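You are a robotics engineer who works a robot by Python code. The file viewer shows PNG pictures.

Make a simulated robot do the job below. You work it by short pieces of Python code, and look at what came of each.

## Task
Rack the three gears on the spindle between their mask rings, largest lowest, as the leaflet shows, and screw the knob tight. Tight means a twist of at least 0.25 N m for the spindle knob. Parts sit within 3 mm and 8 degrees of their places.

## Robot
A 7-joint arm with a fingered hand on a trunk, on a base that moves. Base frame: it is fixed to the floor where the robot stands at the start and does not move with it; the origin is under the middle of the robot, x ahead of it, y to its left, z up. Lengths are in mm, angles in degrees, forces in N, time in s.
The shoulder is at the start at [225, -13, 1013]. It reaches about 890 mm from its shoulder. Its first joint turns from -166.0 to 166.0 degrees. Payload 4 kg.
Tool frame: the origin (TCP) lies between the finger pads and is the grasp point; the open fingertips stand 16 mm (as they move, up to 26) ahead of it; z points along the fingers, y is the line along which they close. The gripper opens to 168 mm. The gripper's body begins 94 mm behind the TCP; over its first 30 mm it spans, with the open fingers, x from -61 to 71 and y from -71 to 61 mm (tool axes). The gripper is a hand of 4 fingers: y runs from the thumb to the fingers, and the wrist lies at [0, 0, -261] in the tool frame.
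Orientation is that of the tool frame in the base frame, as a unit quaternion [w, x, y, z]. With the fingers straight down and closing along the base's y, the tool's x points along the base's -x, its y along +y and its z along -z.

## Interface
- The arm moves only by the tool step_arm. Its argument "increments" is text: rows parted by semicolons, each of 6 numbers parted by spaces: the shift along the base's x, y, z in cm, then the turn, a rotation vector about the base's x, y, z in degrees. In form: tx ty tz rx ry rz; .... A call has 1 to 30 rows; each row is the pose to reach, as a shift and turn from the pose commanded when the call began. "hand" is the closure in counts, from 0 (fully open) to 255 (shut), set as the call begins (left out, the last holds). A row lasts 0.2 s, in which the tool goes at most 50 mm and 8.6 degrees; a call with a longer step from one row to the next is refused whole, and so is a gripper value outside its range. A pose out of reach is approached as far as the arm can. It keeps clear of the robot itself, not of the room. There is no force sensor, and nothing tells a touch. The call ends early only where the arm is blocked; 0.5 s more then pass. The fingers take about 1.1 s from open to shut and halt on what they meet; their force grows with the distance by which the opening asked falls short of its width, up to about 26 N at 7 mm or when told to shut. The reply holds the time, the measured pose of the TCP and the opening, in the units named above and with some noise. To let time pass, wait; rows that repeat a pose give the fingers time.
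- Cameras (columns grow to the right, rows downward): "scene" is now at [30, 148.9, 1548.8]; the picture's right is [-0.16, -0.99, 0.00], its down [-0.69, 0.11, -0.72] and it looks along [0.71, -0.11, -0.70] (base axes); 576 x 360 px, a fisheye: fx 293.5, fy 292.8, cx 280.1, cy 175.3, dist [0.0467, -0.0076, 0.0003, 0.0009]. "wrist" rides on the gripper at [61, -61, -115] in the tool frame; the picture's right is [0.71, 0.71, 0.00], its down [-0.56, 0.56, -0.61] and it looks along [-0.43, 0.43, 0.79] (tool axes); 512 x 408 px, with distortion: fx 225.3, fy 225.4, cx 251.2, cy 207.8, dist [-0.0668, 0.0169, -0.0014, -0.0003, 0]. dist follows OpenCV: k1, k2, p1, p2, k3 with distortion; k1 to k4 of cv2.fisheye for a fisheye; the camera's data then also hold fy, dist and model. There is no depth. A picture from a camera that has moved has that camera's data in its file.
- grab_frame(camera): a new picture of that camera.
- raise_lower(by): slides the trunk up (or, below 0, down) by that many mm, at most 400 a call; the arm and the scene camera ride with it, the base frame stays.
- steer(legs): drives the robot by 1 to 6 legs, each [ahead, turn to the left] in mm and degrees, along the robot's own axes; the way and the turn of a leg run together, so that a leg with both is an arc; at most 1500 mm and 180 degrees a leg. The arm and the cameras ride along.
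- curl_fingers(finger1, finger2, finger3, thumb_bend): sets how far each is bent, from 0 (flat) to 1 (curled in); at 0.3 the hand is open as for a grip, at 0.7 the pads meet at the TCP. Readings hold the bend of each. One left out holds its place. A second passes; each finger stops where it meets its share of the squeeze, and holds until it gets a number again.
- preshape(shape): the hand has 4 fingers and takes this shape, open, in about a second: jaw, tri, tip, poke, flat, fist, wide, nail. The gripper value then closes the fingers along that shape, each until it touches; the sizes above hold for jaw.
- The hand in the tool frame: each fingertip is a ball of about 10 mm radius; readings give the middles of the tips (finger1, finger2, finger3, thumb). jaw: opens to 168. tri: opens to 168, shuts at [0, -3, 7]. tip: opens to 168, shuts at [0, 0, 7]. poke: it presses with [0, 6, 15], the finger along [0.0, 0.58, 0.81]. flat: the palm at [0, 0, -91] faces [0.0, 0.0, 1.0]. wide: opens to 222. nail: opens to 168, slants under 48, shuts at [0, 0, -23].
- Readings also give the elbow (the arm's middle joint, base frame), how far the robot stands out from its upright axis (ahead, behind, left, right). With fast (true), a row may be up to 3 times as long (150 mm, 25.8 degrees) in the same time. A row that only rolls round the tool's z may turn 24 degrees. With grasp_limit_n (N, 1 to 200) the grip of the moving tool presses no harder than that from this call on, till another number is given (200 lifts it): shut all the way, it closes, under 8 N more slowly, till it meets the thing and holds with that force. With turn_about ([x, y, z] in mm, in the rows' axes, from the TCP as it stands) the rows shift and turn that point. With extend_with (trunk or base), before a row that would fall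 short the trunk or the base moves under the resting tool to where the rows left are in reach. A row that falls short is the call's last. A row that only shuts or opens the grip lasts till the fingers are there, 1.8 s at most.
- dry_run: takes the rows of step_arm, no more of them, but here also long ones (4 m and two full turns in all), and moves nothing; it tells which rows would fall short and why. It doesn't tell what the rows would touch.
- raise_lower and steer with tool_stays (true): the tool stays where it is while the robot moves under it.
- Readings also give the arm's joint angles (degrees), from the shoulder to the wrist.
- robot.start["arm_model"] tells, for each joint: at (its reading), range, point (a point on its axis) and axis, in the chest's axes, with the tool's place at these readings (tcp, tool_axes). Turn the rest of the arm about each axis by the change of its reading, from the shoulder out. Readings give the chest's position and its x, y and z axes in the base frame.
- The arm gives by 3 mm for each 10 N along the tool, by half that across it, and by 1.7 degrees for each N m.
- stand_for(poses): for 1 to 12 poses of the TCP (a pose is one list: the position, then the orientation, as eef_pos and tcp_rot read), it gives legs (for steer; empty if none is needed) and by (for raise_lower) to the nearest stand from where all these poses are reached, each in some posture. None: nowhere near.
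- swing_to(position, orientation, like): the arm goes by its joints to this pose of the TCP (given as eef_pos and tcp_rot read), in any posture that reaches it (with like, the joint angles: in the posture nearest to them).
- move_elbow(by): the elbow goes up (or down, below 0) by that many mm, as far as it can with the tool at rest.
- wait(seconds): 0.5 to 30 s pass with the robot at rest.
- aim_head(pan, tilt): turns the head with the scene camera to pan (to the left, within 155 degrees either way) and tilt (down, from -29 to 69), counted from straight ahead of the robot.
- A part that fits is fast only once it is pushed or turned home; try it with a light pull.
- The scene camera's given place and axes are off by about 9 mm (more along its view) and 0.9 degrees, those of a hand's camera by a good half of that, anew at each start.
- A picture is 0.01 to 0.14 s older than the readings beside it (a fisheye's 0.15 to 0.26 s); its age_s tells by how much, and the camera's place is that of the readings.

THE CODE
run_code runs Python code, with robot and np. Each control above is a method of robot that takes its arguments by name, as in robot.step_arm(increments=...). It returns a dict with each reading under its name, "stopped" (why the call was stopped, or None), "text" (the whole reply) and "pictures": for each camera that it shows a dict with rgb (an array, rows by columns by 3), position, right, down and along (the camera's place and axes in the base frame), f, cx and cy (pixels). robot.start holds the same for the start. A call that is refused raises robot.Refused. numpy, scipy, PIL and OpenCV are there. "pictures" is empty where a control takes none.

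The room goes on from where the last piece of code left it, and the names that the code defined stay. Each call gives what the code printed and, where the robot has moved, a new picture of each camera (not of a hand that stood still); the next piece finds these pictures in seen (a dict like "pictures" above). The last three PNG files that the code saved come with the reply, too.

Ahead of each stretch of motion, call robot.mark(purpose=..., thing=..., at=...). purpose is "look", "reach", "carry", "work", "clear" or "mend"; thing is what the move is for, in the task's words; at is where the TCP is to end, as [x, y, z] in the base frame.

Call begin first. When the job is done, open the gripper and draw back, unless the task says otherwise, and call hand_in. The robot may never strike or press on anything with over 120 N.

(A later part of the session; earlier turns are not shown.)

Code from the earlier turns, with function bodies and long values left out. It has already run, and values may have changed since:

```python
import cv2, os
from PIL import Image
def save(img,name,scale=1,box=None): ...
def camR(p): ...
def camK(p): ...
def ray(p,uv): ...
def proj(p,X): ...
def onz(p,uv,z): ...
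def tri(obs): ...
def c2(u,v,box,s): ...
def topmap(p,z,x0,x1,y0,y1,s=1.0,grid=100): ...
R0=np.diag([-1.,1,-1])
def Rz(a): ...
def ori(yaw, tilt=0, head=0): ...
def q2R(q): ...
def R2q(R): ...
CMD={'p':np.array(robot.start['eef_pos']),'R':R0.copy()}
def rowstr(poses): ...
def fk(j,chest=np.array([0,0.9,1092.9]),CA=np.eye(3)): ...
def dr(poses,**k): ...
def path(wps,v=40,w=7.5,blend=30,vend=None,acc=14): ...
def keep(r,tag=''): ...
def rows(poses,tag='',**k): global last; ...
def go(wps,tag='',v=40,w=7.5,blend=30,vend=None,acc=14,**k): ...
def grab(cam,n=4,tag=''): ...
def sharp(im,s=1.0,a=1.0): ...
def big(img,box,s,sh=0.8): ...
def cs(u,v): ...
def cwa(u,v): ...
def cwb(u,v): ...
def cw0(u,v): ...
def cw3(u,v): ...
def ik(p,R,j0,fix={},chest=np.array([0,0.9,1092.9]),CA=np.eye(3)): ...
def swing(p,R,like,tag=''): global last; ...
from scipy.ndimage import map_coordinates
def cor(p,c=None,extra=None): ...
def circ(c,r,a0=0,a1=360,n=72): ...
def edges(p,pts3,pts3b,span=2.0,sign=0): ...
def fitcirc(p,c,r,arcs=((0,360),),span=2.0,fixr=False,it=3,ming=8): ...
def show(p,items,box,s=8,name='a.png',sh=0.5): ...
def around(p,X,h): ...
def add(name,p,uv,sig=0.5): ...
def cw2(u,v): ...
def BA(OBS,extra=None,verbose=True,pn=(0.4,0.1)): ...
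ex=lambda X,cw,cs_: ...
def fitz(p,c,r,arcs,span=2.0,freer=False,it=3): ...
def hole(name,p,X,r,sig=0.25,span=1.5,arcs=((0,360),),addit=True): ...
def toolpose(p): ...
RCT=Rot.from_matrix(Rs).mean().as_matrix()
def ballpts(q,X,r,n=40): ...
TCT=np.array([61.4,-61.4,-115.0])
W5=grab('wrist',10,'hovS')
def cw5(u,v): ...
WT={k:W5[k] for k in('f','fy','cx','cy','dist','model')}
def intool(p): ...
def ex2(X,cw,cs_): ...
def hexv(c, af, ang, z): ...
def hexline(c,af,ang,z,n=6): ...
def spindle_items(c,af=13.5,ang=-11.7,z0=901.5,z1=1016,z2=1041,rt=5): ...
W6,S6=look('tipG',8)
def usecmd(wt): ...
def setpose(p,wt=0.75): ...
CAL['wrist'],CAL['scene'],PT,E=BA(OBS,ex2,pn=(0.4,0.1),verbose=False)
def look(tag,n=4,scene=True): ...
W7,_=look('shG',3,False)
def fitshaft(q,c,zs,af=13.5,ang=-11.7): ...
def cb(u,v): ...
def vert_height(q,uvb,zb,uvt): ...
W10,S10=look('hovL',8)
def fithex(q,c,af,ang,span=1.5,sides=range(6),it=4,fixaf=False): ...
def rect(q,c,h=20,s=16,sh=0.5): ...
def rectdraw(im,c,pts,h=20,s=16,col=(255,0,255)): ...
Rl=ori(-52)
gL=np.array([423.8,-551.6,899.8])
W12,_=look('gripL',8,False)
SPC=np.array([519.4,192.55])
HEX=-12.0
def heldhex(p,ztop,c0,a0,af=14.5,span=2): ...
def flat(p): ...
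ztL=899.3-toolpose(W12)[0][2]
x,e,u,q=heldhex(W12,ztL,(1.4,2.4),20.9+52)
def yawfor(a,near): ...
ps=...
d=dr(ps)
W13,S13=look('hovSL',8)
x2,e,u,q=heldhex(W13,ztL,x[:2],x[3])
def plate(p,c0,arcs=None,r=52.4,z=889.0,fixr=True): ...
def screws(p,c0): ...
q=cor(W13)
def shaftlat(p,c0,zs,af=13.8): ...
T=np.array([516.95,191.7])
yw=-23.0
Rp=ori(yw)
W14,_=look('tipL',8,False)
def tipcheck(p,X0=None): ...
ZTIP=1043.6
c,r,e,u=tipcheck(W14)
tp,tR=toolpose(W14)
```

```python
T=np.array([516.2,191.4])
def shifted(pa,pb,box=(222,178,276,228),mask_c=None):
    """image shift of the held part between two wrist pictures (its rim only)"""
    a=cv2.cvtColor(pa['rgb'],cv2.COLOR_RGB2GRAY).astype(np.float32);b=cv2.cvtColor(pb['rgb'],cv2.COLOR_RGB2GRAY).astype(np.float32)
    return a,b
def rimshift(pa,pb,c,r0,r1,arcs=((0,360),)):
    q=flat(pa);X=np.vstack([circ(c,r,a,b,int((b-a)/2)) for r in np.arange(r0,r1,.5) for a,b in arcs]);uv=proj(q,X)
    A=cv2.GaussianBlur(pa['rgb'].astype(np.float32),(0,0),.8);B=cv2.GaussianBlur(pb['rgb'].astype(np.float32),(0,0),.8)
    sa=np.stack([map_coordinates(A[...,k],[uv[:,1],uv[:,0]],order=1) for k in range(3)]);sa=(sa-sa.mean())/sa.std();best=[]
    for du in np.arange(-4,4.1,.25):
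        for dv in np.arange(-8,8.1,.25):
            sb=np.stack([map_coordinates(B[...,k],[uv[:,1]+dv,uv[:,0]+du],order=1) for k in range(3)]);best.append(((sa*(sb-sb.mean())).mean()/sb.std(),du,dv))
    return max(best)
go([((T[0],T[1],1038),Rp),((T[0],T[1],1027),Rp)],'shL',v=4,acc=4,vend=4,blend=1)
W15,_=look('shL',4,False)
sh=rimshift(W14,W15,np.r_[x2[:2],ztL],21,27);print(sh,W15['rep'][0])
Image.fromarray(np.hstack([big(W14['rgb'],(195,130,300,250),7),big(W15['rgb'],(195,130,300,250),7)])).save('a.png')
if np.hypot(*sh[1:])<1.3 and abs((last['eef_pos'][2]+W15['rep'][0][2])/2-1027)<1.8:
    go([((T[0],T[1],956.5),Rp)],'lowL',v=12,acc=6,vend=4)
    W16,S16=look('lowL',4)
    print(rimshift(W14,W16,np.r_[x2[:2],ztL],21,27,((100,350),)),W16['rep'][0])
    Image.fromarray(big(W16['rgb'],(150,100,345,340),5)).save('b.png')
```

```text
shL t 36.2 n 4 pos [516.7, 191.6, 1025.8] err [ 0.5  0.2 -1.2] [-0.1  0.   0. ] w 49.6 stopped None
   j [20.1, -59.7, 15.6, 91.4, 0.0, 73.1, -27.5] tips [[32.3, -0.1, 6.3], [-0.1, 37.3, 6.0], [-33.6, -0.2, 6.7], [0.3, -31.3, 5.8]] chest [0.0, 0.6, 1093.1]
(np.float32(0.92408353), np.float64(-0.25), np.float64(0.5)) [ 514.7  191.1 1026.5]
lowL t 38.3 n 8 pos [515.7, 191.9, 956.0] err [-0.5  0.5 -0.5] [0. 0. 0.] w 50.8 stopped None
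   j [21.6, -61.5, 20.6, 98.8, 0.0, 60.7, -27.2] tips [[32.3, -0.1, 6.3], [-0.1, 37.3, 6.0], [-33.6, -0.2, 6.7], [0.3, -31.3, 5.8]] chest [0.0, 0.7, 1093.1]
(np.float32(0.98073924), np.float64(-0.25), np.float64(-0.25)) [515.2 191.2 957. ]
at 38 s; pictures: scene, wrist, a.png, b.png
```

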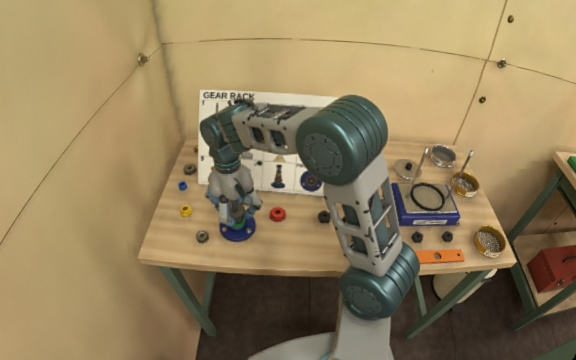

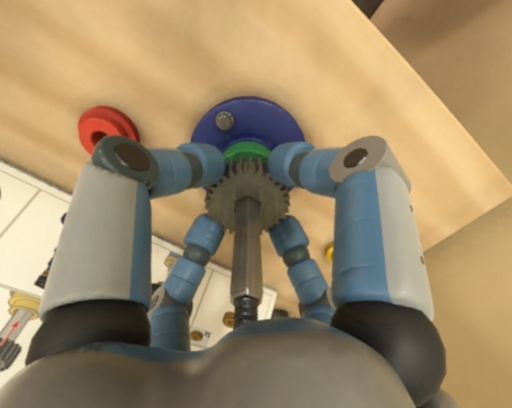

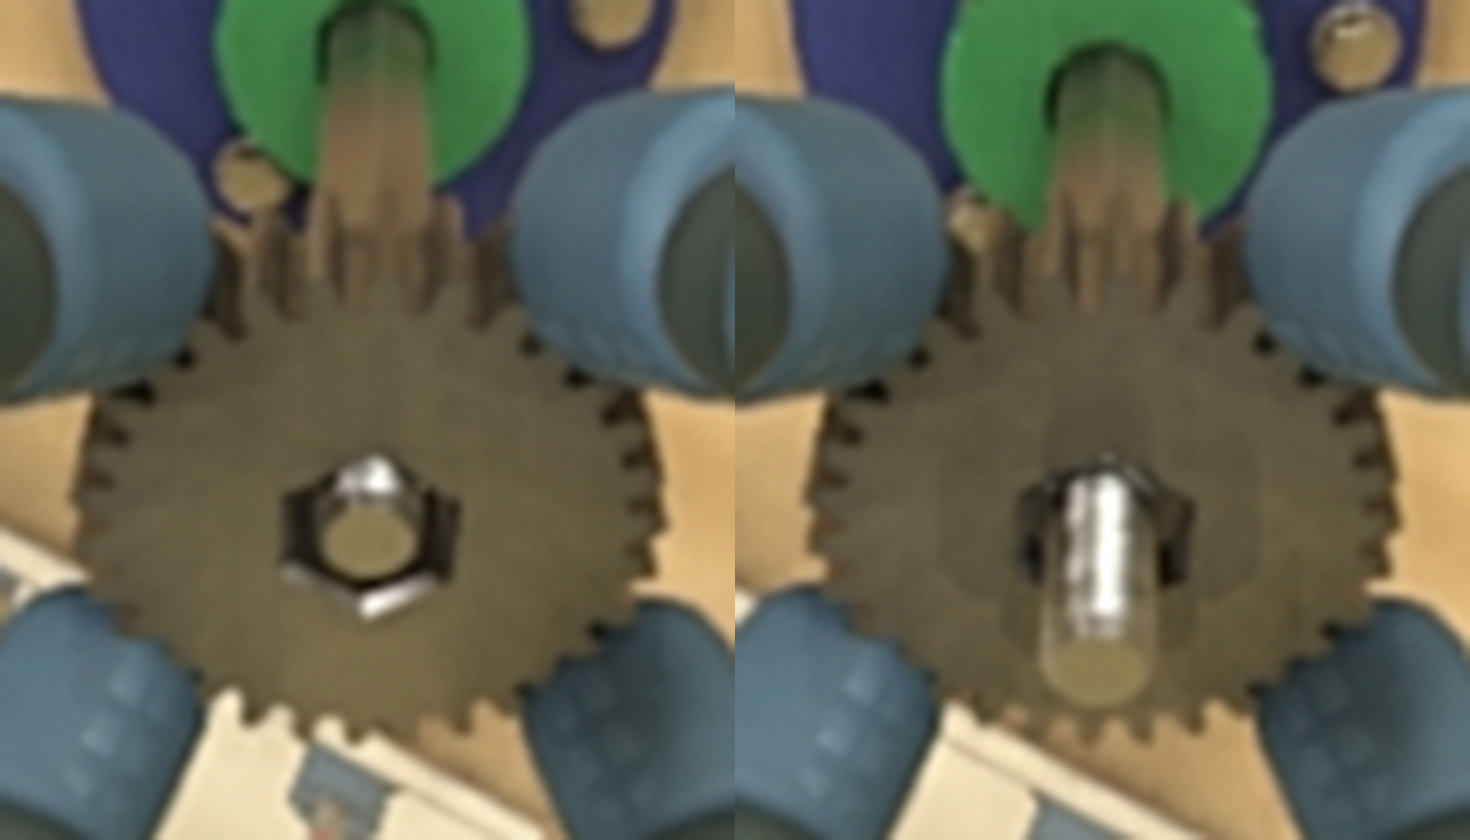

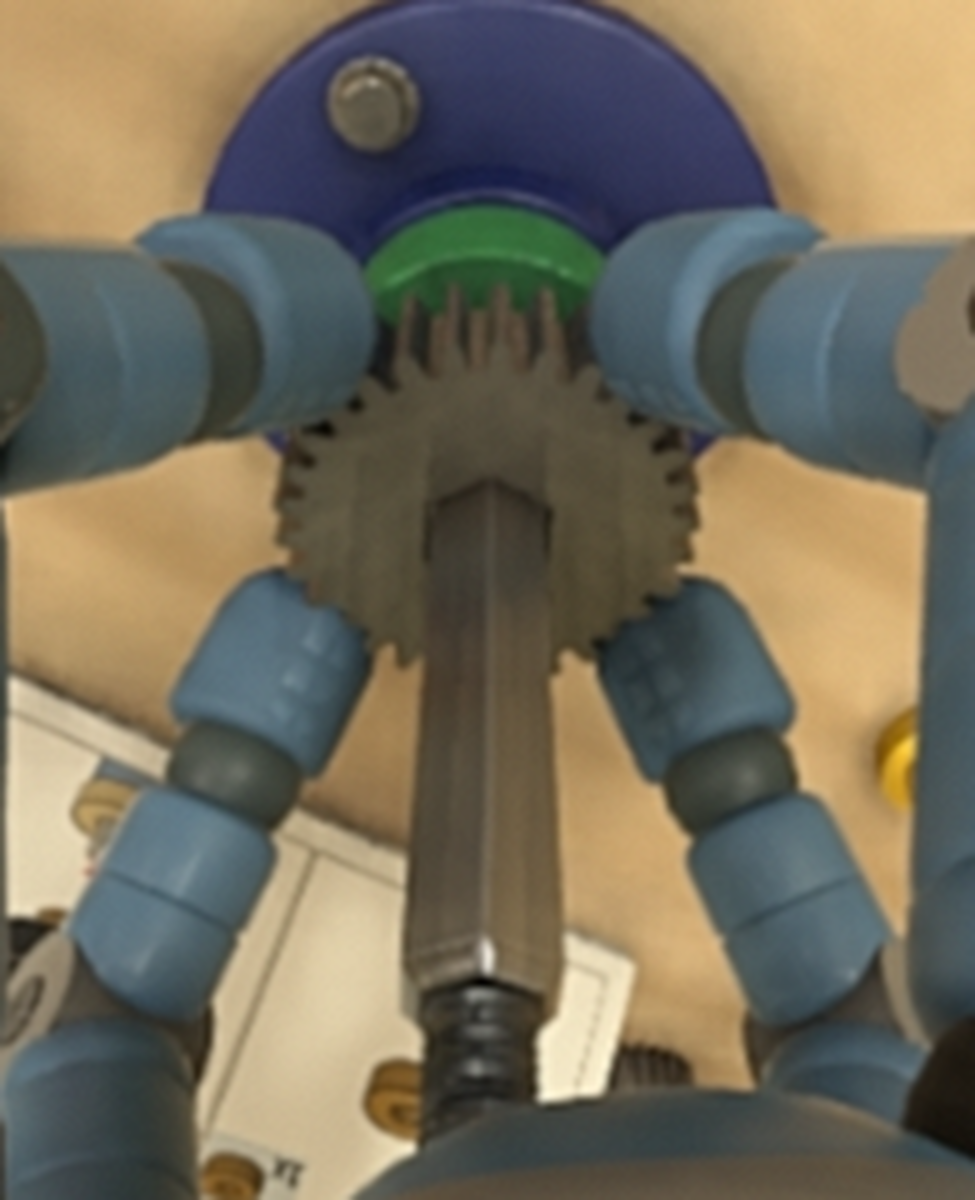

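```python
robot.mark(purpose='clear',thing='large gear',at=[float(T[0]),float(T[1]),1075])
rows([(CMD['p'].copy(),Rp)],'relL',hand=146)
W17,_=look('relL',3,False)
robot.mark(purpose='reach',thing='red mask ring',at=[543,74,898])
gR=np.array([542.3,74.2])
ps=path([((T[0],T[1],1090),Rp),((gR[0],gR[1],1090),Rp),((gR[0],gR[1],930),Rp)],v=36,acc=12,vend=8,blend=22)
print([np.round(p).tolist() for p,R in ps])
d=dr(ps);print(d);assert 'every row' in d
rows(ps,'hovR')
W18,S18=look('hovR',6)
q=cor(W18);c,u=hole('red',W18,PT['red'],8.3,span=3)
Image.fromarray(big(W17['rgb'],(170,80,325,260),6)).save('a.png')
show(q,[u],(190,120,305,235),9,'b.png');
```

```text
relL t 39.3 n 1 pos [516.7, 192.2, 956.8] err [0.5 0.8 0.3] [ 0.1 -0.   0. ] w 72.8 stopped None
   j [21.5, -61.4, 20.7, 98.5, 0.0, 60.6, -27.3] tips [[44.8, -0.1, 5.4], [-0.3, 46.4, 6.4], [-46.0, -0.2, 7.0], [0.1, -45.2, 6.3]] chest [0.1, 0.9, 1093.1]
[[516.0, 191.0, 968.0], [516.0, 191.0, 990.0], [516.0, 191.0, 1024.0], [516.0, 191.0, 1058.0], [518.0, 185.0, 1085.0], [524.0, 157.0, 1090.0], [531.0, 124.0, 1090.0], [539.0, 91.0, 1090.0], [542.0, 74.0, 1073.0], [542.0, 74.0, 1039.0], [542.0, 74.0, 1005.0], [542.0, 74.0, 975.0], [542.0, 74.0, 953.0], [542.0, 74.0, 938.0], [542.0, 74.0, 930.0]]
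every row is in reach
hovR t 42.8 n 15 pos [541.1, 72.9, 929.5] err [-1.2 -1.3 -0.5] [ 0.1 -0.   0. ] w 72.8 stopped None
   j [33.2, -58.9, 20.4, 104.9, -0.1, 54.6, -41.4] tips [[44.8, -0.1, 5.4], [-0.3, 46.4, 6.4], [-46.0, -0.2, 7.0], [0.1, -45.2, 6.3]] chest [1.4, 0.4, 1093.2]
red [543.   75.5 898.3] r 8.53 e 0.12
at 43 s; pictures: scene, wrist, a.png, b.png
```

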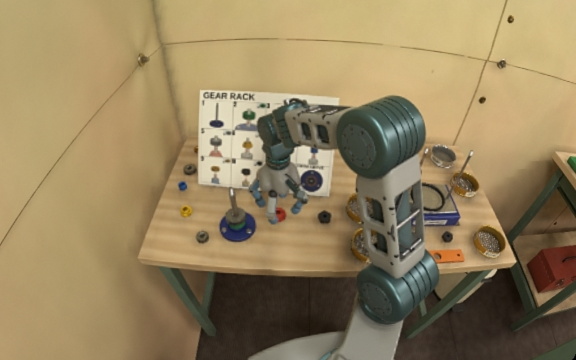

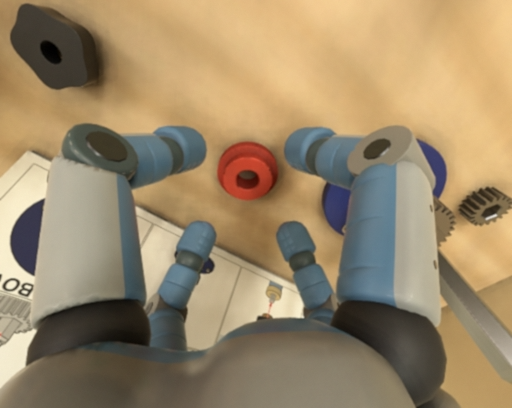

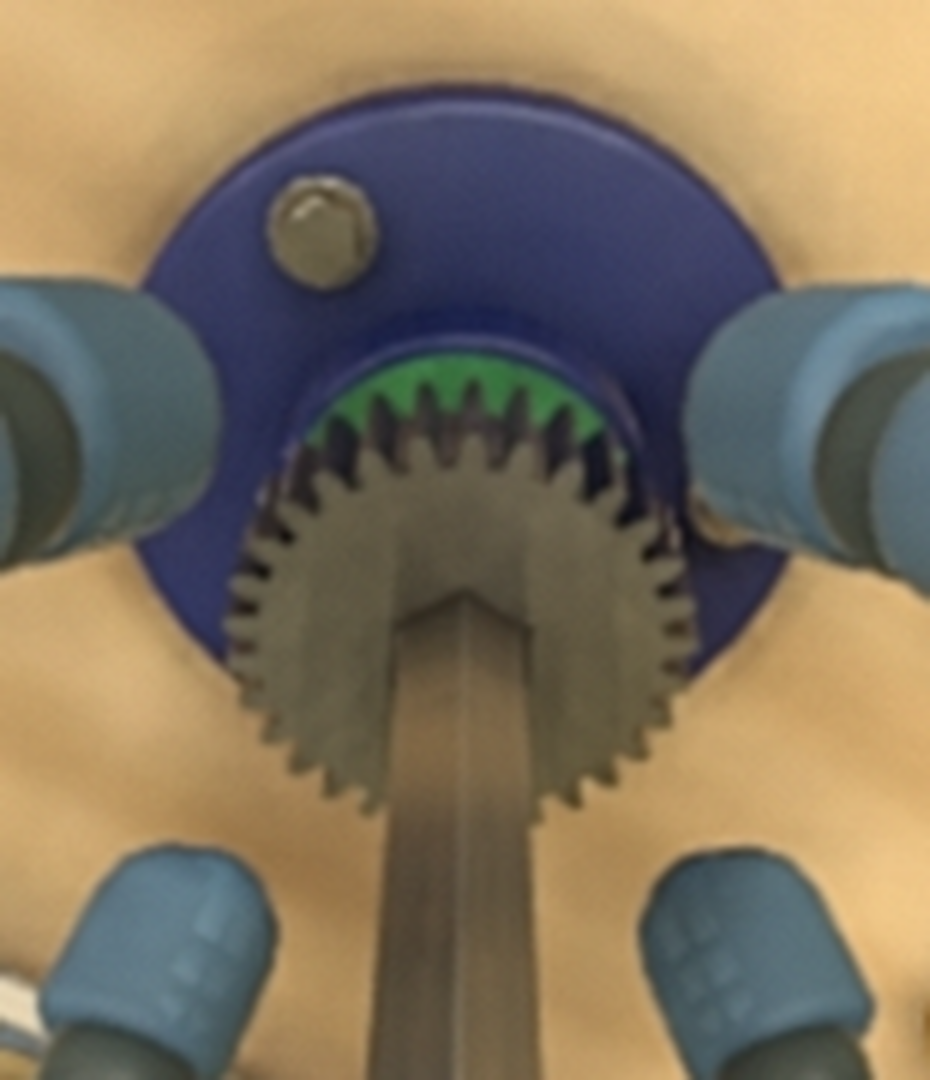

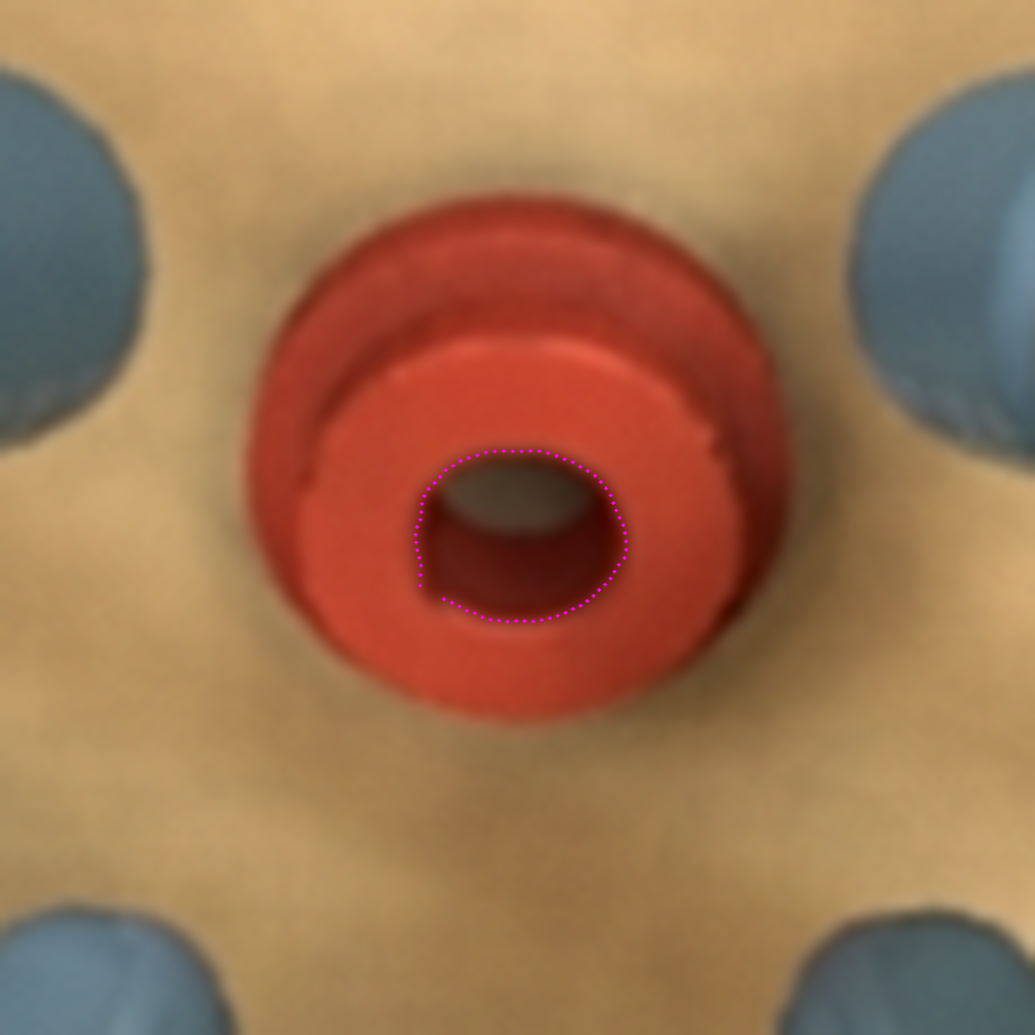

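```python
q=cor(W18);cR=c.copy()
hd=np.degrees(np.arctan2(q['position'][1]-cR[1],q['position'][0]-cR[0]));print(hd)
c1,r1,e,u1=fitcirc(q,cR,18.3,arcs=((hd+100,hd+260),));print('top',c1,r1)
c2_,r2,e,u2=fitz(q,cR-[0,0,16],23.3,((hd-75,hd+75),),freer=True);print('bottom',c2_,r2)
def zat(q,uv,c,r):
    from scipy.optimize import brentq
    return brentq(lambda z:(onz(q,uv,z)[:2]-c[:2])@((q['position'][:2]-c[:2])/np.linalg.norm(q['position'][:2]-c[:2]))-r,c[2]-60,c[2]+60)
for row,r in((193,r2),(232,r2),(297,r1),(335,r1)): print(row,zat(q,c2(520,row,(190,120),9),cR,r))
# side view of the ring from an earlier picture
a=show(cor(W16),[circ(np.r_[cR[:2],882.5],r2),(circ(np.r_[cR[:2],890.5],r2),(0,255,0)),(circ(cR,r1),(0,255,255))],(70,95,150,165),10,None)
b=show(cor(W16),[],(70,95,150,165),10,None)
Image.fromarray(np.hstack([a,b])).save('a.png')
tp,tR=toolpose(W18)
show(q,[(ballpts(q,tp+tR@t,9.2),(255,255,0)) for t in np.array(last['fingertips'])],(150,115,345,275),7,'b.png');
```

```text
-159.58677211489743
top [542.5  74.5 898.3] 19.731448494479096
bottom [543.   75.5 883.2] 23.822585853709306
193 882.9103614128294
232 891.1217954633455
297 894.3380913789392
335 901.2834527810444
at 43 s; pictures: a.png, b.png
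```

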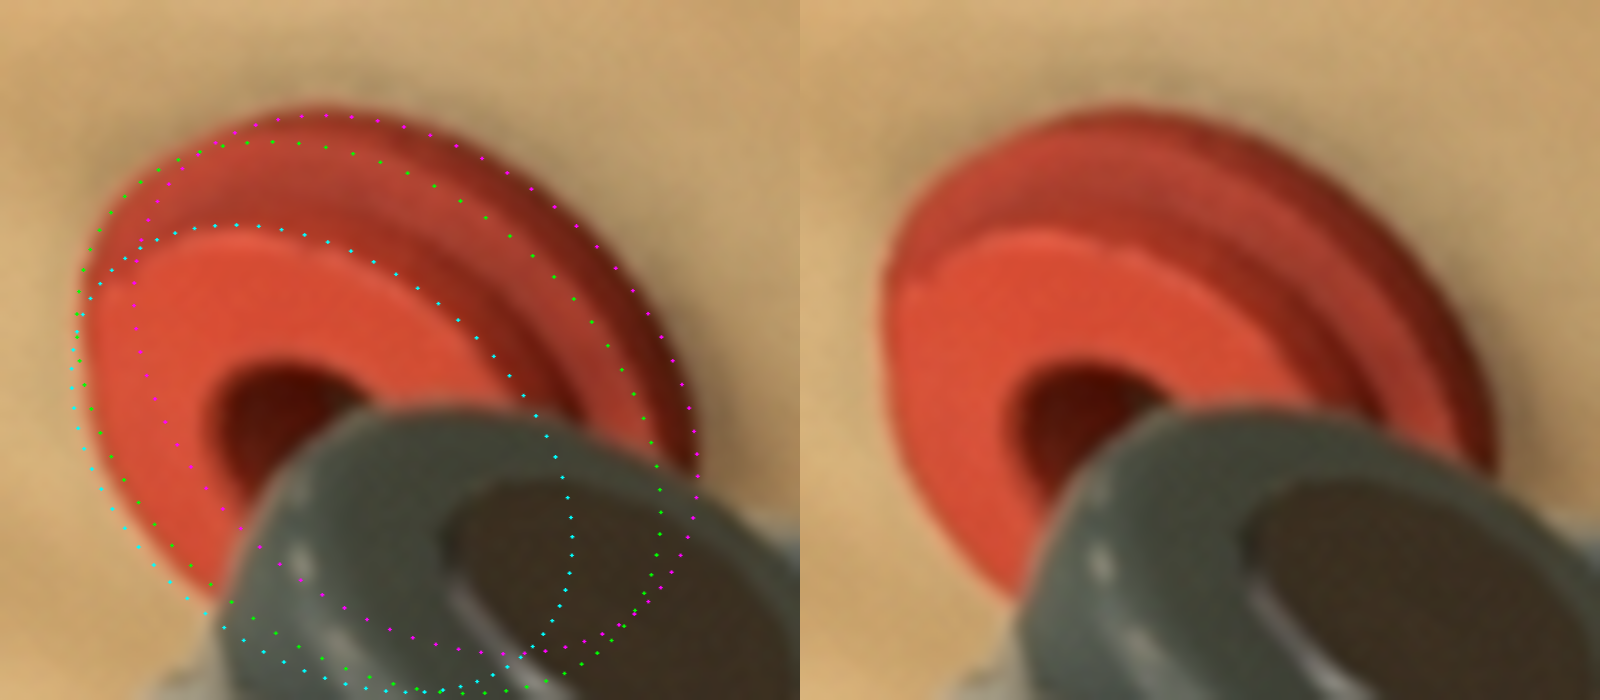

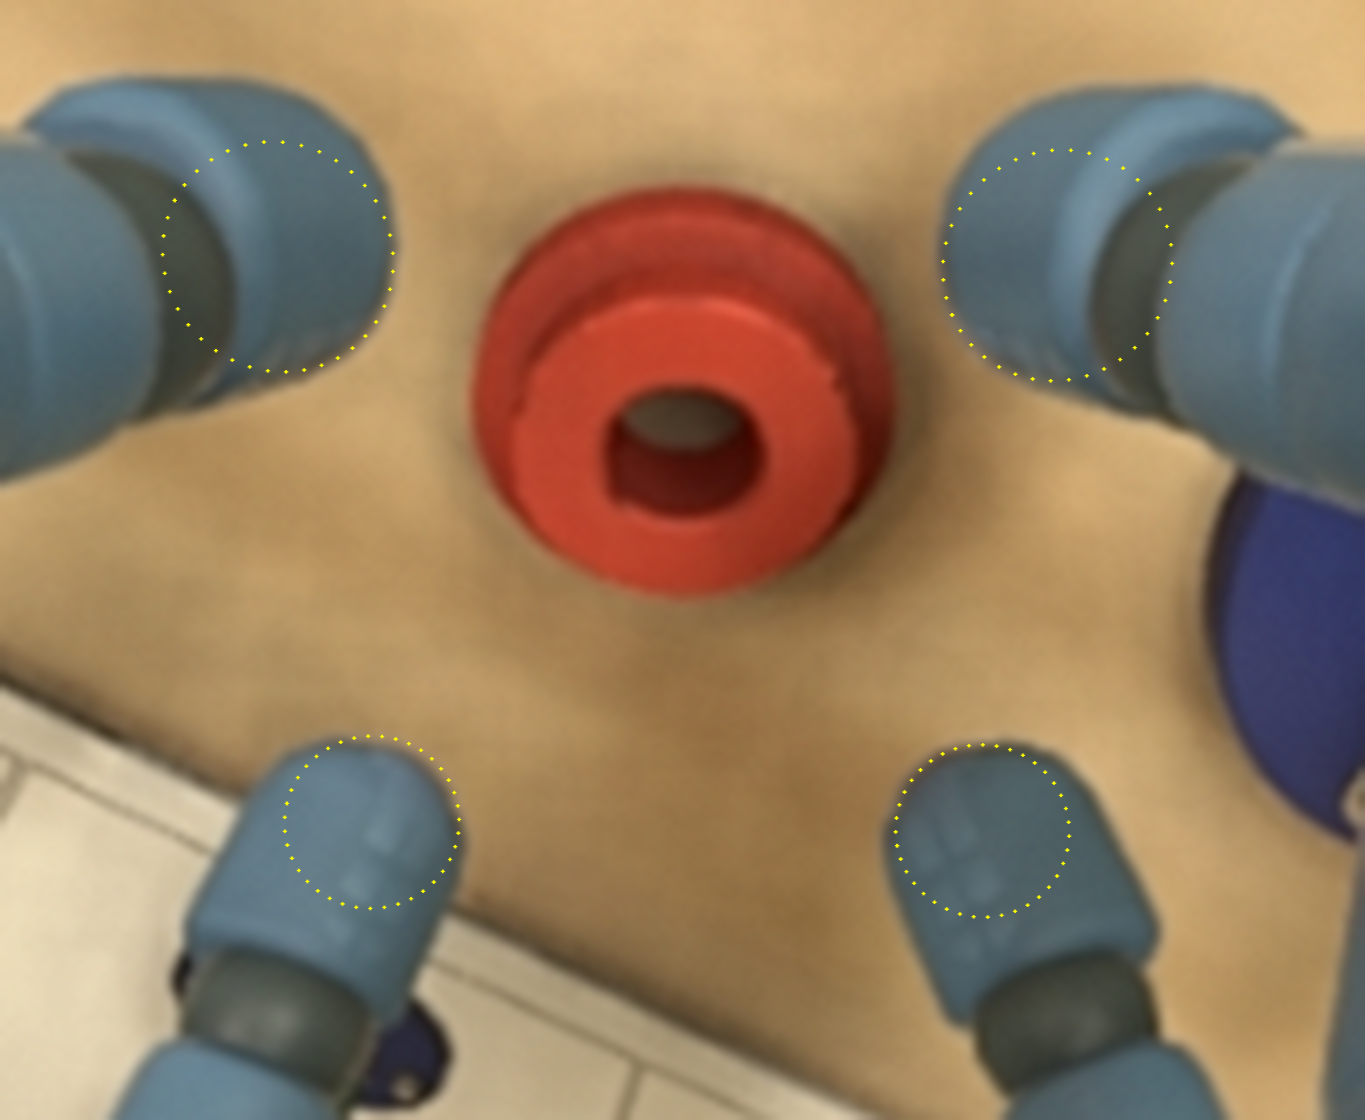

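```python
gR=np.array([542.6,75.2,898.2])
go([(gR,Rp)],'atR',v=10,acc=7,vend=3,hand=155)
W19,_=look('atR',4,False)
c19,u=hole('red',W19,cR,8.4,span=3,addit=False);print(W19['rep'][0])
rows([(gR,Rp)],'gripR',hand=255,grasp_limit_n=10)
W20,_=look('gripR',4,False)
c20,u=hole('red',W20,cR,8.4,span=3,addit=False);print(W20['rep'][0])
Image.fromarray(np.hstack([big(W19['rgb'],(170,120,325,270),5),big(W20['rgb'],(170,120,325,270),5)])).save('a.png')
```

```text
atR t 44.1 n 5 pos [542.9, 75.5, 898.1] err [ 0.3  0.3 -0.1] [0. 0. 0.] w 64.8 stopped None
   j [33.1, -58.8, 24.2, 106.5, -0.1, 49.3, -41.4] tips [[42.1, 0.1, 7.0], [-0.5, 42.0, 6.8], [-41.7, -0.1, 7.5], [0.7, -42.4, 7.2]] chest [1.5, 0.5, 1093.2]
red [542.6  76.2 898.3] r 8.46 e 0.09
[542.5  76.9 898.2]
gripR t 45.6 n 1 pos [542.8, 75.4, 898.4] err [0.2 0.2 0.2] [ 0.1 -0.   0. ] w 43.3 stopped None
   j [33.1, -58.8, 24.2, 106.5, -0.1, 49.2, -41.4] tips [[29.3, -0.8, 6.3], [-0.4, 30.4, 5.8], [-30.1, -0.3, 5.5], [0.3, -29.1, 6.1]] chest [1.4, 0.4, 1093.2]
red [542.6  76.4 898.3] r 8.41 e 0.1
[542.5  76.9 898.5]
at 46 s; pictures: scene, wrist, a.png
```

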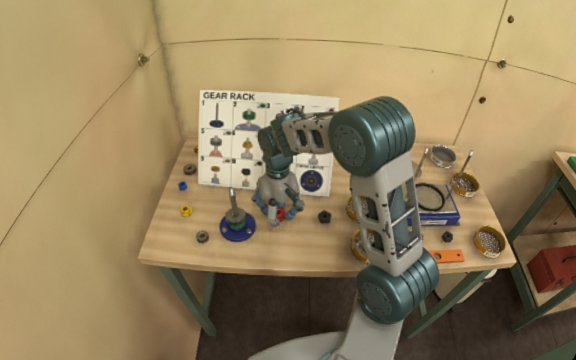

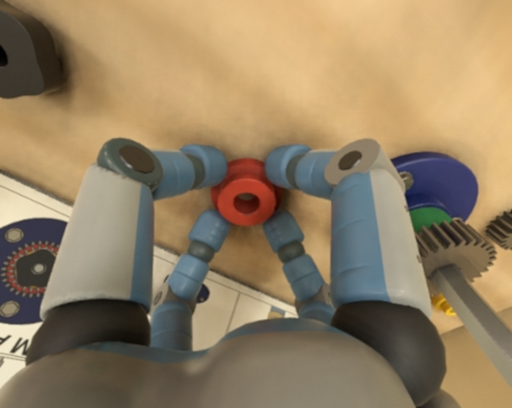

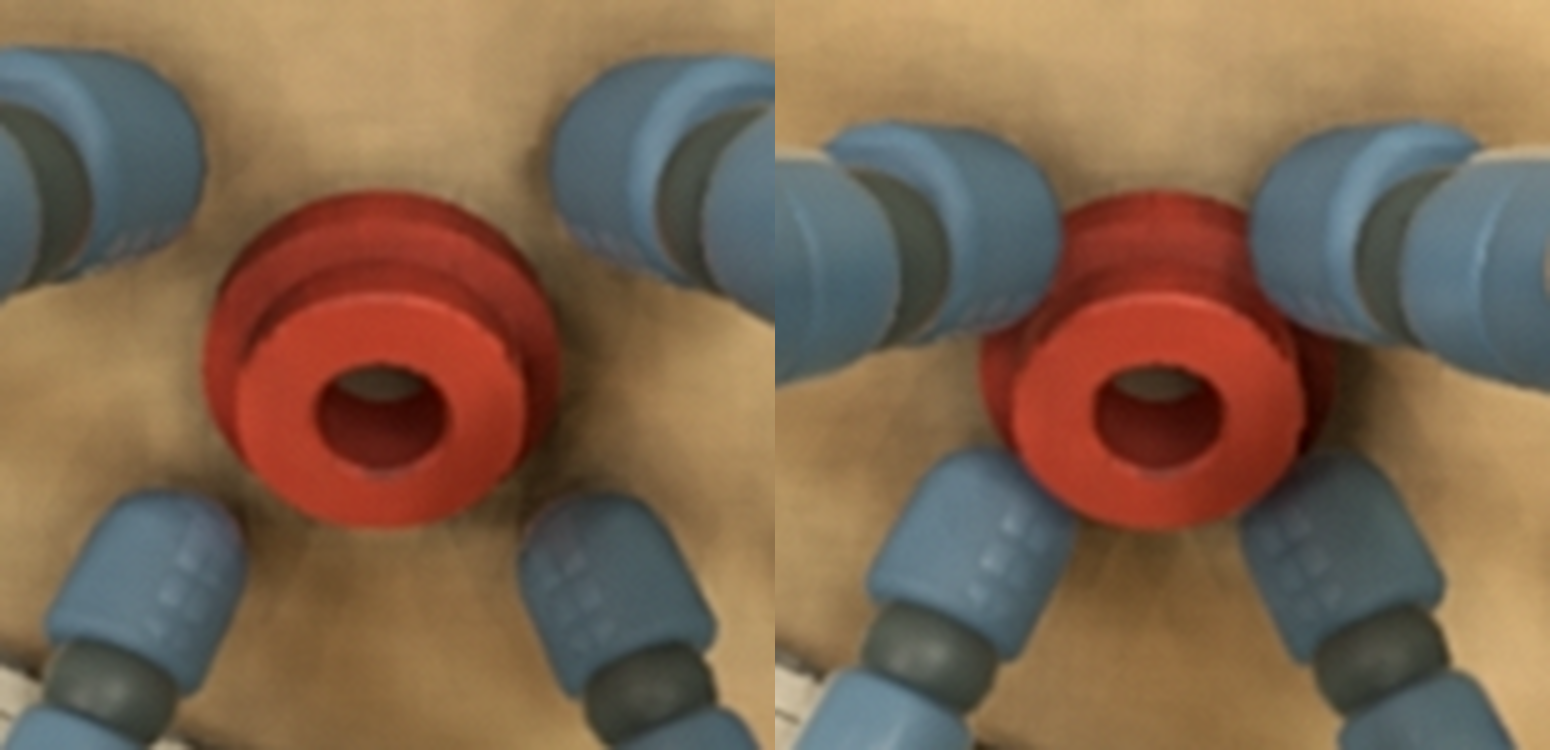

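```python
def heldround(p,ztop,c0=(0,0),r=8.4,span=3,arcs=((0,360),),fixr=False):
    q=flat(p);c,rr,e,u=fitcirc(q,np.r_[c0,ztop],r,span=span,arcs=arcs,fixr=fixr);return c,rr,e,u,q
ztR=898.3-toolpose(W20)[0][2]
h0=heldround(W20,ztR);print(h0[:3])
robot.mark(purpose='carry',thing='red mask ring',at=[519,193,956])
go([((gR[0],gR[1],915),Rp)],'liftR',v=10,acc=6,vend=10)
W21,_=look('liftR',3,False)
h1=heldround(W21,ztR);print(h1[:3])
if np.linalg.norm(h1[0]-h0[0])<1.0 and last['width']>41:
    T=np.array([519.0,193.0])-(Rz(yw)@np.r_[h1[0][:2],0])[:2];print(T)
    ps=path([((gR[0],gR[1],1088),Rp),((T[0],T[1],1088),Rp),((T[0],T[1],1068),Rp)],v=32,acc=10,vend=6,blend=18)
    print([np.round(p).tolist() for p,R in ps[-8:]])
    d=dr(ps);print(d);assert 'every row' in d
    rows(ps,'hovSR')
    W22,S22=look('hovSR',5)
    h2=heldround(W22,ztR);print(h2[:3])
    tp,tR=toolpose(W22);print('ring',tp+tR@(R0@np.r_[h2[0][:2],0]),'tcp',tp)
    print(shaftlat(W22,SPC,np.linspace(975,1000,15)),plate(W22,SPC,r=51.6)[0])
    show(cor(W22),spindle_items(SPC,13.8,HEX,z0=934,z1=1019.5,z2=1043.5),(190,70,305,250),7,'a.png')
else:
    Image.fromarray(big(W21['rgb'],(170,120,325,270),5)).save('a.png')
```

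```text
(array([-0.1,  0.4, -0. ]), np.float64(8.397241942282298), np.float64(0.0931381735347534))
liftR t 46.7 n 3 pos [543.4, 75.0, 915.3] err [ 0.8 -0.2  0.3] [ 0.1 -0.   0. ] w 39.5 stopped None
   j [32.8, -58.4, 22.1, 105.6, -0.1, 52.2, -41.5] tips [[25.2, -0.3, 5.5], [0.3, 26.4, 4.7], [-24.8, 0.3, 4.7], [0.4, -24.9, 5.5]] chest [1.5, 0.4, 1093.2]
(array([-2.3, -2.2, -0. ]), np.float64(8.18485429286022), np.float64(0.09885375939432972))
at 47 s; pictures: scene, wrist, a.png
```

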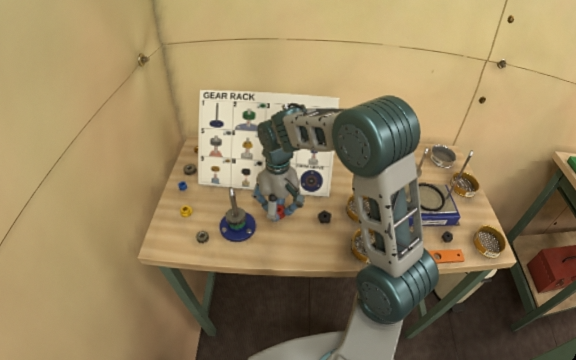

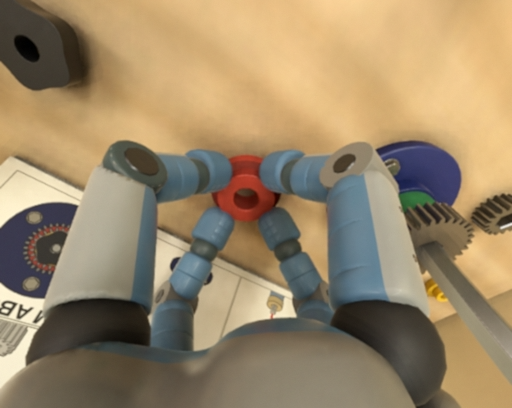

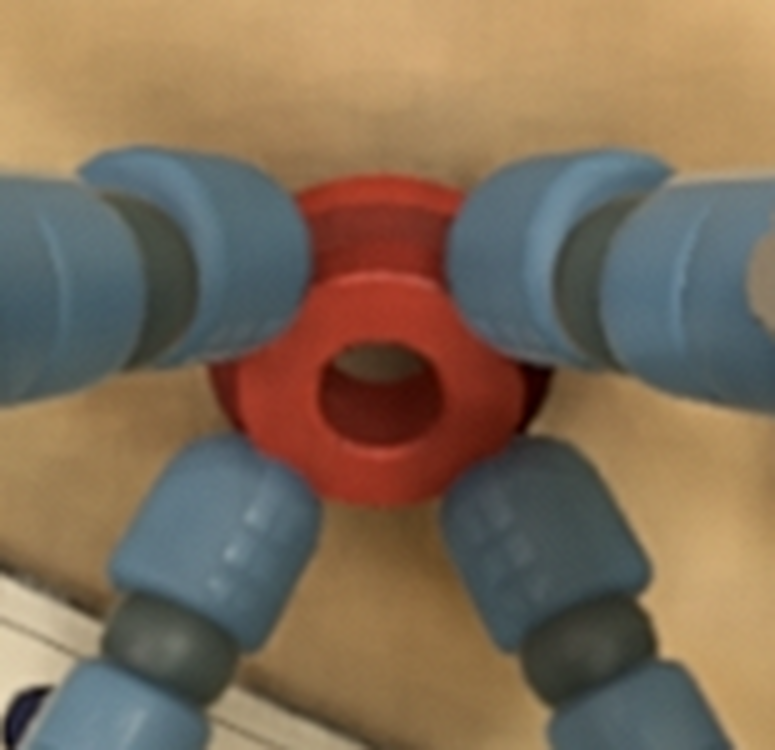

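```python
def heldz(p,c_xy,z0,r=8.4,**k):
    """height of the held part's top, given that it is centred between the tips at c_xy"""
    c,rr,e,u,q=heldround(p,z0,c_xy,r,span=5,**k);d=ray(q,proj(q,c));v=d[:2]/np.linalg.norm(d[:2])
    t=((np.array(c_xy)-q['position'][:2])@v)/(d[:2]@v);X=q['position']+t*d;return X
def tipcentre(n=1):
    t=np.array(last['fingertips']);return np.array([-(t[0,0]+t[2,0])/2,(t[1,1]+t[3,1])/2])
print(tipcentre(),heldz(W21,tipcentre(),-3))
ztR=-4.4
h1=heldround(W21,ztR);print(h1[:3])
T=np.array([519.0,193.0])-(Rz(yw)@np.r_[h1[0][:2],0])[:2];print(T)
ps=path([((gR[0],gR[1],1090),Rp),((T[0],T[1],1090),Rp),((T[0],T[1],1072),Rp)],v=28,acc=8,vend=6,blend=18)
print([np.round(p).tolist() for p,R in ps[-9:]])
d=dr(ps);print(d);assert 'every row' in d
rows(ps,'hovSR')
W22,S22=look('hovSR',5)
h2=heldround(W22,ztR);print(h2[:3])
tp,tR=toolpose(W22);print('ring',tp+tR@(R0@np.r_[h2[0][:2],0]),'tcp',tp)
print(shaftlat(W22,SPC,np.linspace(975,1000,15)),plate(W22,SPC,r=51.6)[0])
show(cor(W22),spindle_items(SPC,13.8,HEX,z0=934,z1=1019.5,z2=1043.5),(190,70,305,250),7,'a.png');
```

```text
[-0.2  0.8] [ 0.3  0.2 -5. ]
(array([-0. , -0.1, -4.4]), np.float64(8.49780313622723), np.float64(0.09789139456938489))
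[519.1 193.1]
[[543.0, 75.0, 1066.0], [541.0, 81.0, 1086.0], [537.0, 103.0, 1090.0], [532.0, 129.0, 1090.0], [527.0, 155.0, 1090.0], [522.0, 177.0, 1090.0], [520.0, 189.0, 1085.0], [519.0, 193.0, 1078.0], [519.0, 193.0, 1072.0]]
every row is in reach
hovSR t 50.2 n 15 pos [519.5, 193.4, 1070.7] err [ 0.4  0.3 -1.3] [ 0.1 -0.   0. ] w 39.2 stopped None
   j [15.0, -53.4, 12.7, 86.5, 0.0, 80.8, -28.7] tips [[25.2, -0.3, 5.5], [0.3, 26.4, 4.7], [-24.8, 0.3, 4.7], [0.4, -24.9, 5.5]] chest [1.5, 0.5, 1093.2]
(array([ 0. ,  0.1, -4.4]), np.float64(8.379163232987315), np.float64(0.08539363672309364))
ring [ 518.7  193.3 1072.5] tcp [ 518.7  193.3 1072.5]
(array([519.5, 192.3]), np.float64(0.4714087645305005)) [519.4 191.9 889. ]
at 50 s; pictures: scene, wrist, a.png
```

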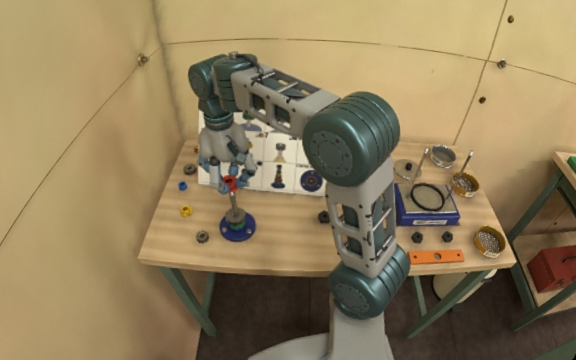

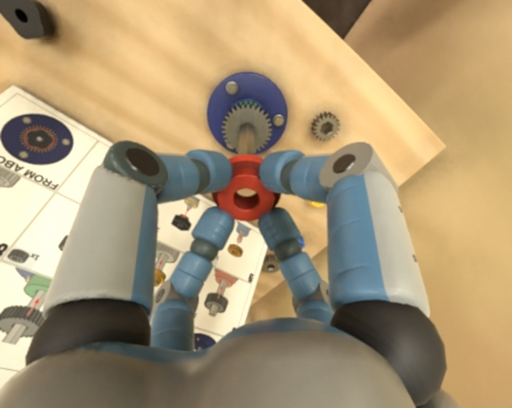

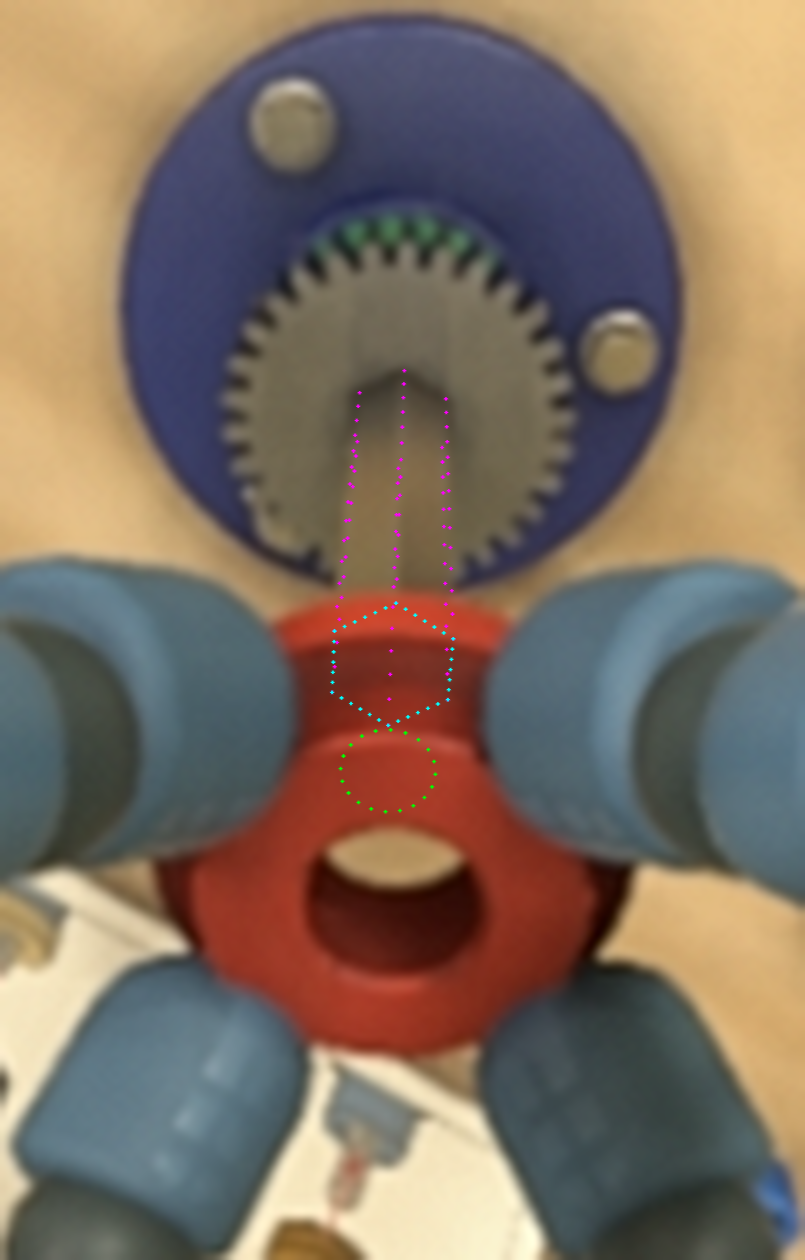

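```python
T=np.array([519.5,192.1])
def zrows(T,R,zs): return [(np.array([T[0],T[1],z],float),R) for z in zs]
rows(zrows(T,Rp,[1068,1061,1054,1048,1044,1040,1036,1032,1029]),'shR')
W23,_=look('shR',3,False)
sh=rimshift(W22,W23,np.r_[h2[0][:2],ztR],15,22);print(sh,W23['rep'][0])
Image.fromarray(np.hstack([big(W22['rgb'],(195,130,300,250),7),big(W23['rgb'],(195,130,300,250),7)])).save('a.png')
if np.hypot(*sh[1:])<1.3 and abs((last['eef_pos'][2]+W23['rep'][0][2])/2-1029)<1.8:
    go([((T[0],T[1],956),Rp)],'lowR',v=13,acc=6,vend=3)
    W24,S24=look('lowR',4)
    print(rimshift(W22,W24,np.r_[h2[0][:2],ztR],15,22,((100,350),)),W24['rep'][0])
    Image.fromarray(big(W24['rgb'],(170,90,325,280),6)).save('b.png')
```

```text
shR t 52.3 n 9 pos [518.8, 193.6, 1029.1] err [-0.7  1.5  0.1] [0.  0.1 0.2] w 40.0 stopped None
   j [19.1, -58.3, 15.8, 90.6, -0.3, 73.7, -27.8] tips [[25.2, -0.3, 5.5], [-0.5, 25.1, 4.6], [-25.5, 0.3, 4.1], [0.4, -24.9, 5.5]] chest [1.1, 0.4, 1092.7]
(np.float32(0.9241875), np.float64(0.0), np.float64(0.25)) [ 519.7  191.7 1029.1]
lowR t 54.1 n 8 pos [519.2, 192.3, 958.4] err [-0.3  0.2  2.4] [ 0.1 -0.   0. ] w 40.3 stopped None
   j [20.8, -60.3, 20.7, 98.3, -0.1, 60.9, -27.5] tips [[25.2, -0.3, 5.5], [-0.5, 25.1, 4.6], [-26.1, 0.1, 5.9], [0.4, -24.9, 5.5]] chest [1.2, 0.4, 1092.8]
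(np.float32(0.9700236), np.float64(0.25), np.float64(0.0)) [520.  192.6 960.1]
at 54 s; pictures: scene, wrist, a.png, b.png
```

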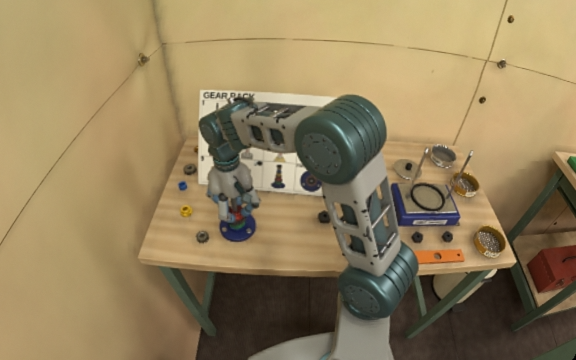

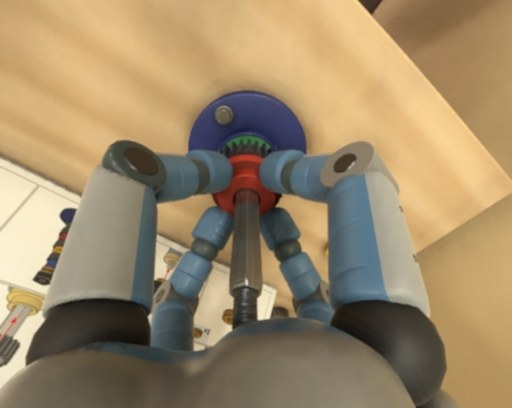

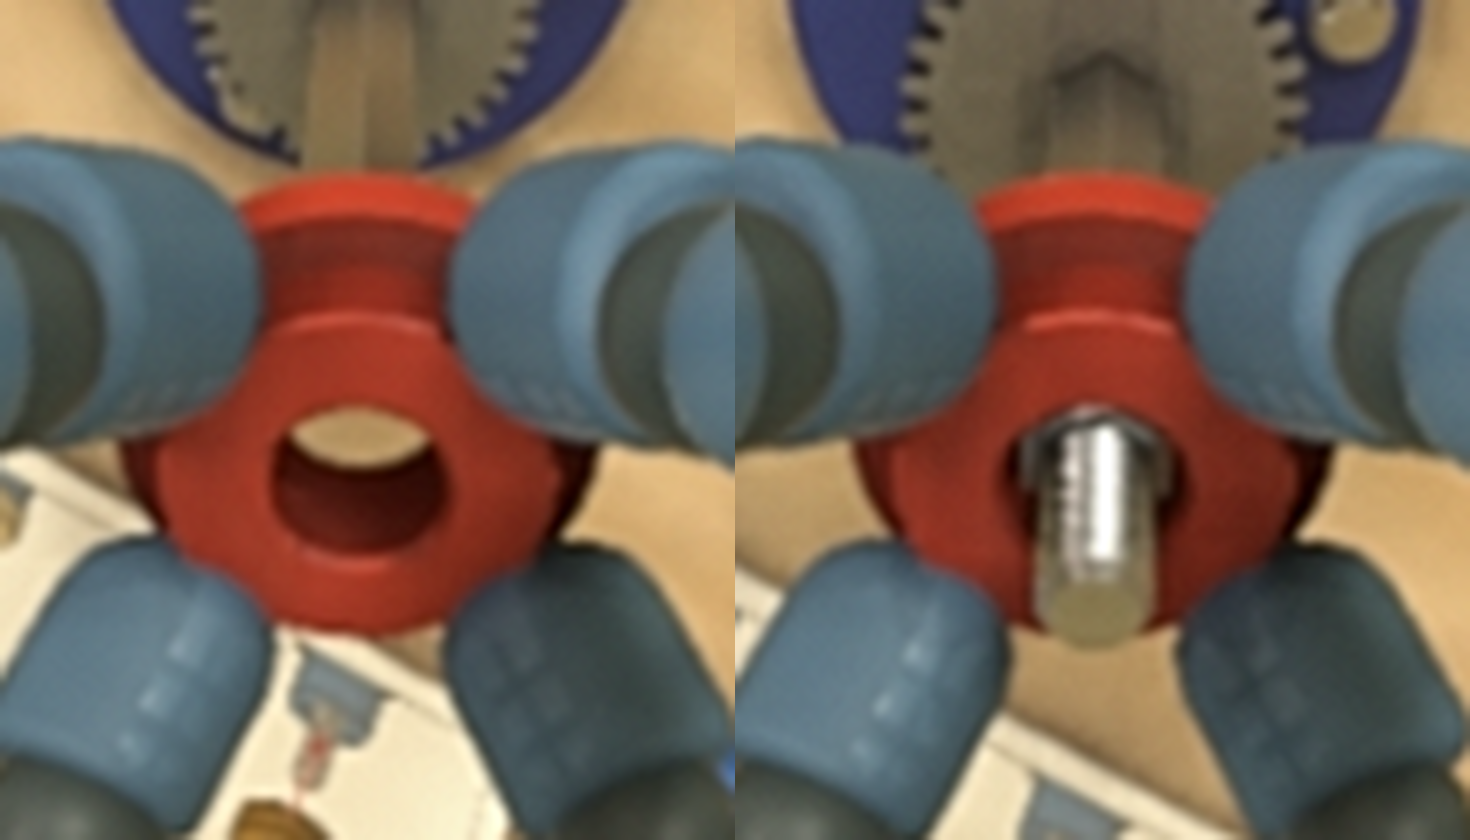

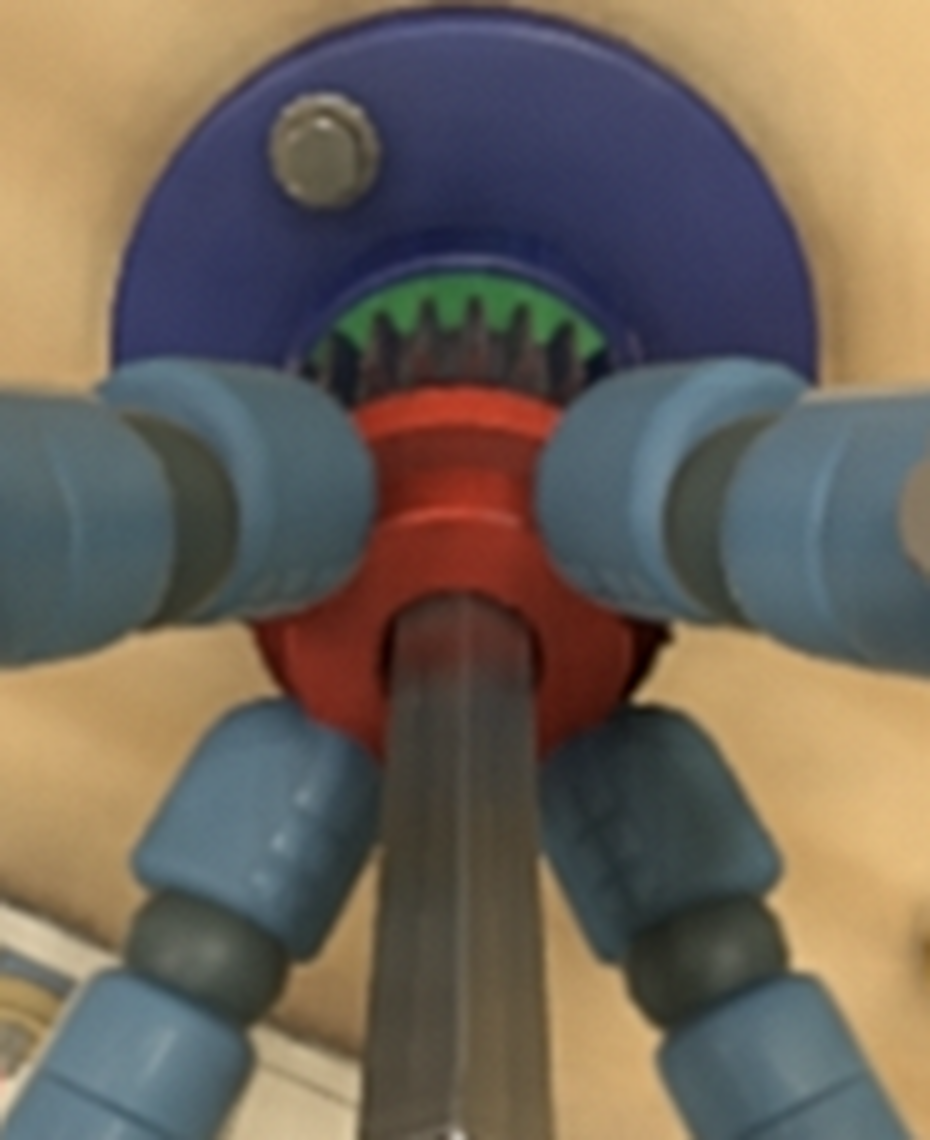

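```python
q=cor(W21);C=[519.4,192.5]
a=show(q,[circ(np.r_[C,902],25.8),(circ(np.r_[C,919.5],23.7),(0,255,255)),(circ(np.r_[C,919.5],27.2),(255,255,0)),(circ(np.r_[C,937.5],27.2),(255,0,0))],(385,165,490,280),8,None)
b=show(q,[],(385,165,490,280),8,None)
Image.fromarray(np.hstack([a,b])).save('a.png')
Image.fromarray(big(S10['rgb'],(130,80,260,345),6)).save('b.png')
Image.fromarray(big(S10['rgb'],(170,125,220,200),18)).save('c.png')
```

```text
at 54 s; pictures: a.png, b.png, c.png
```

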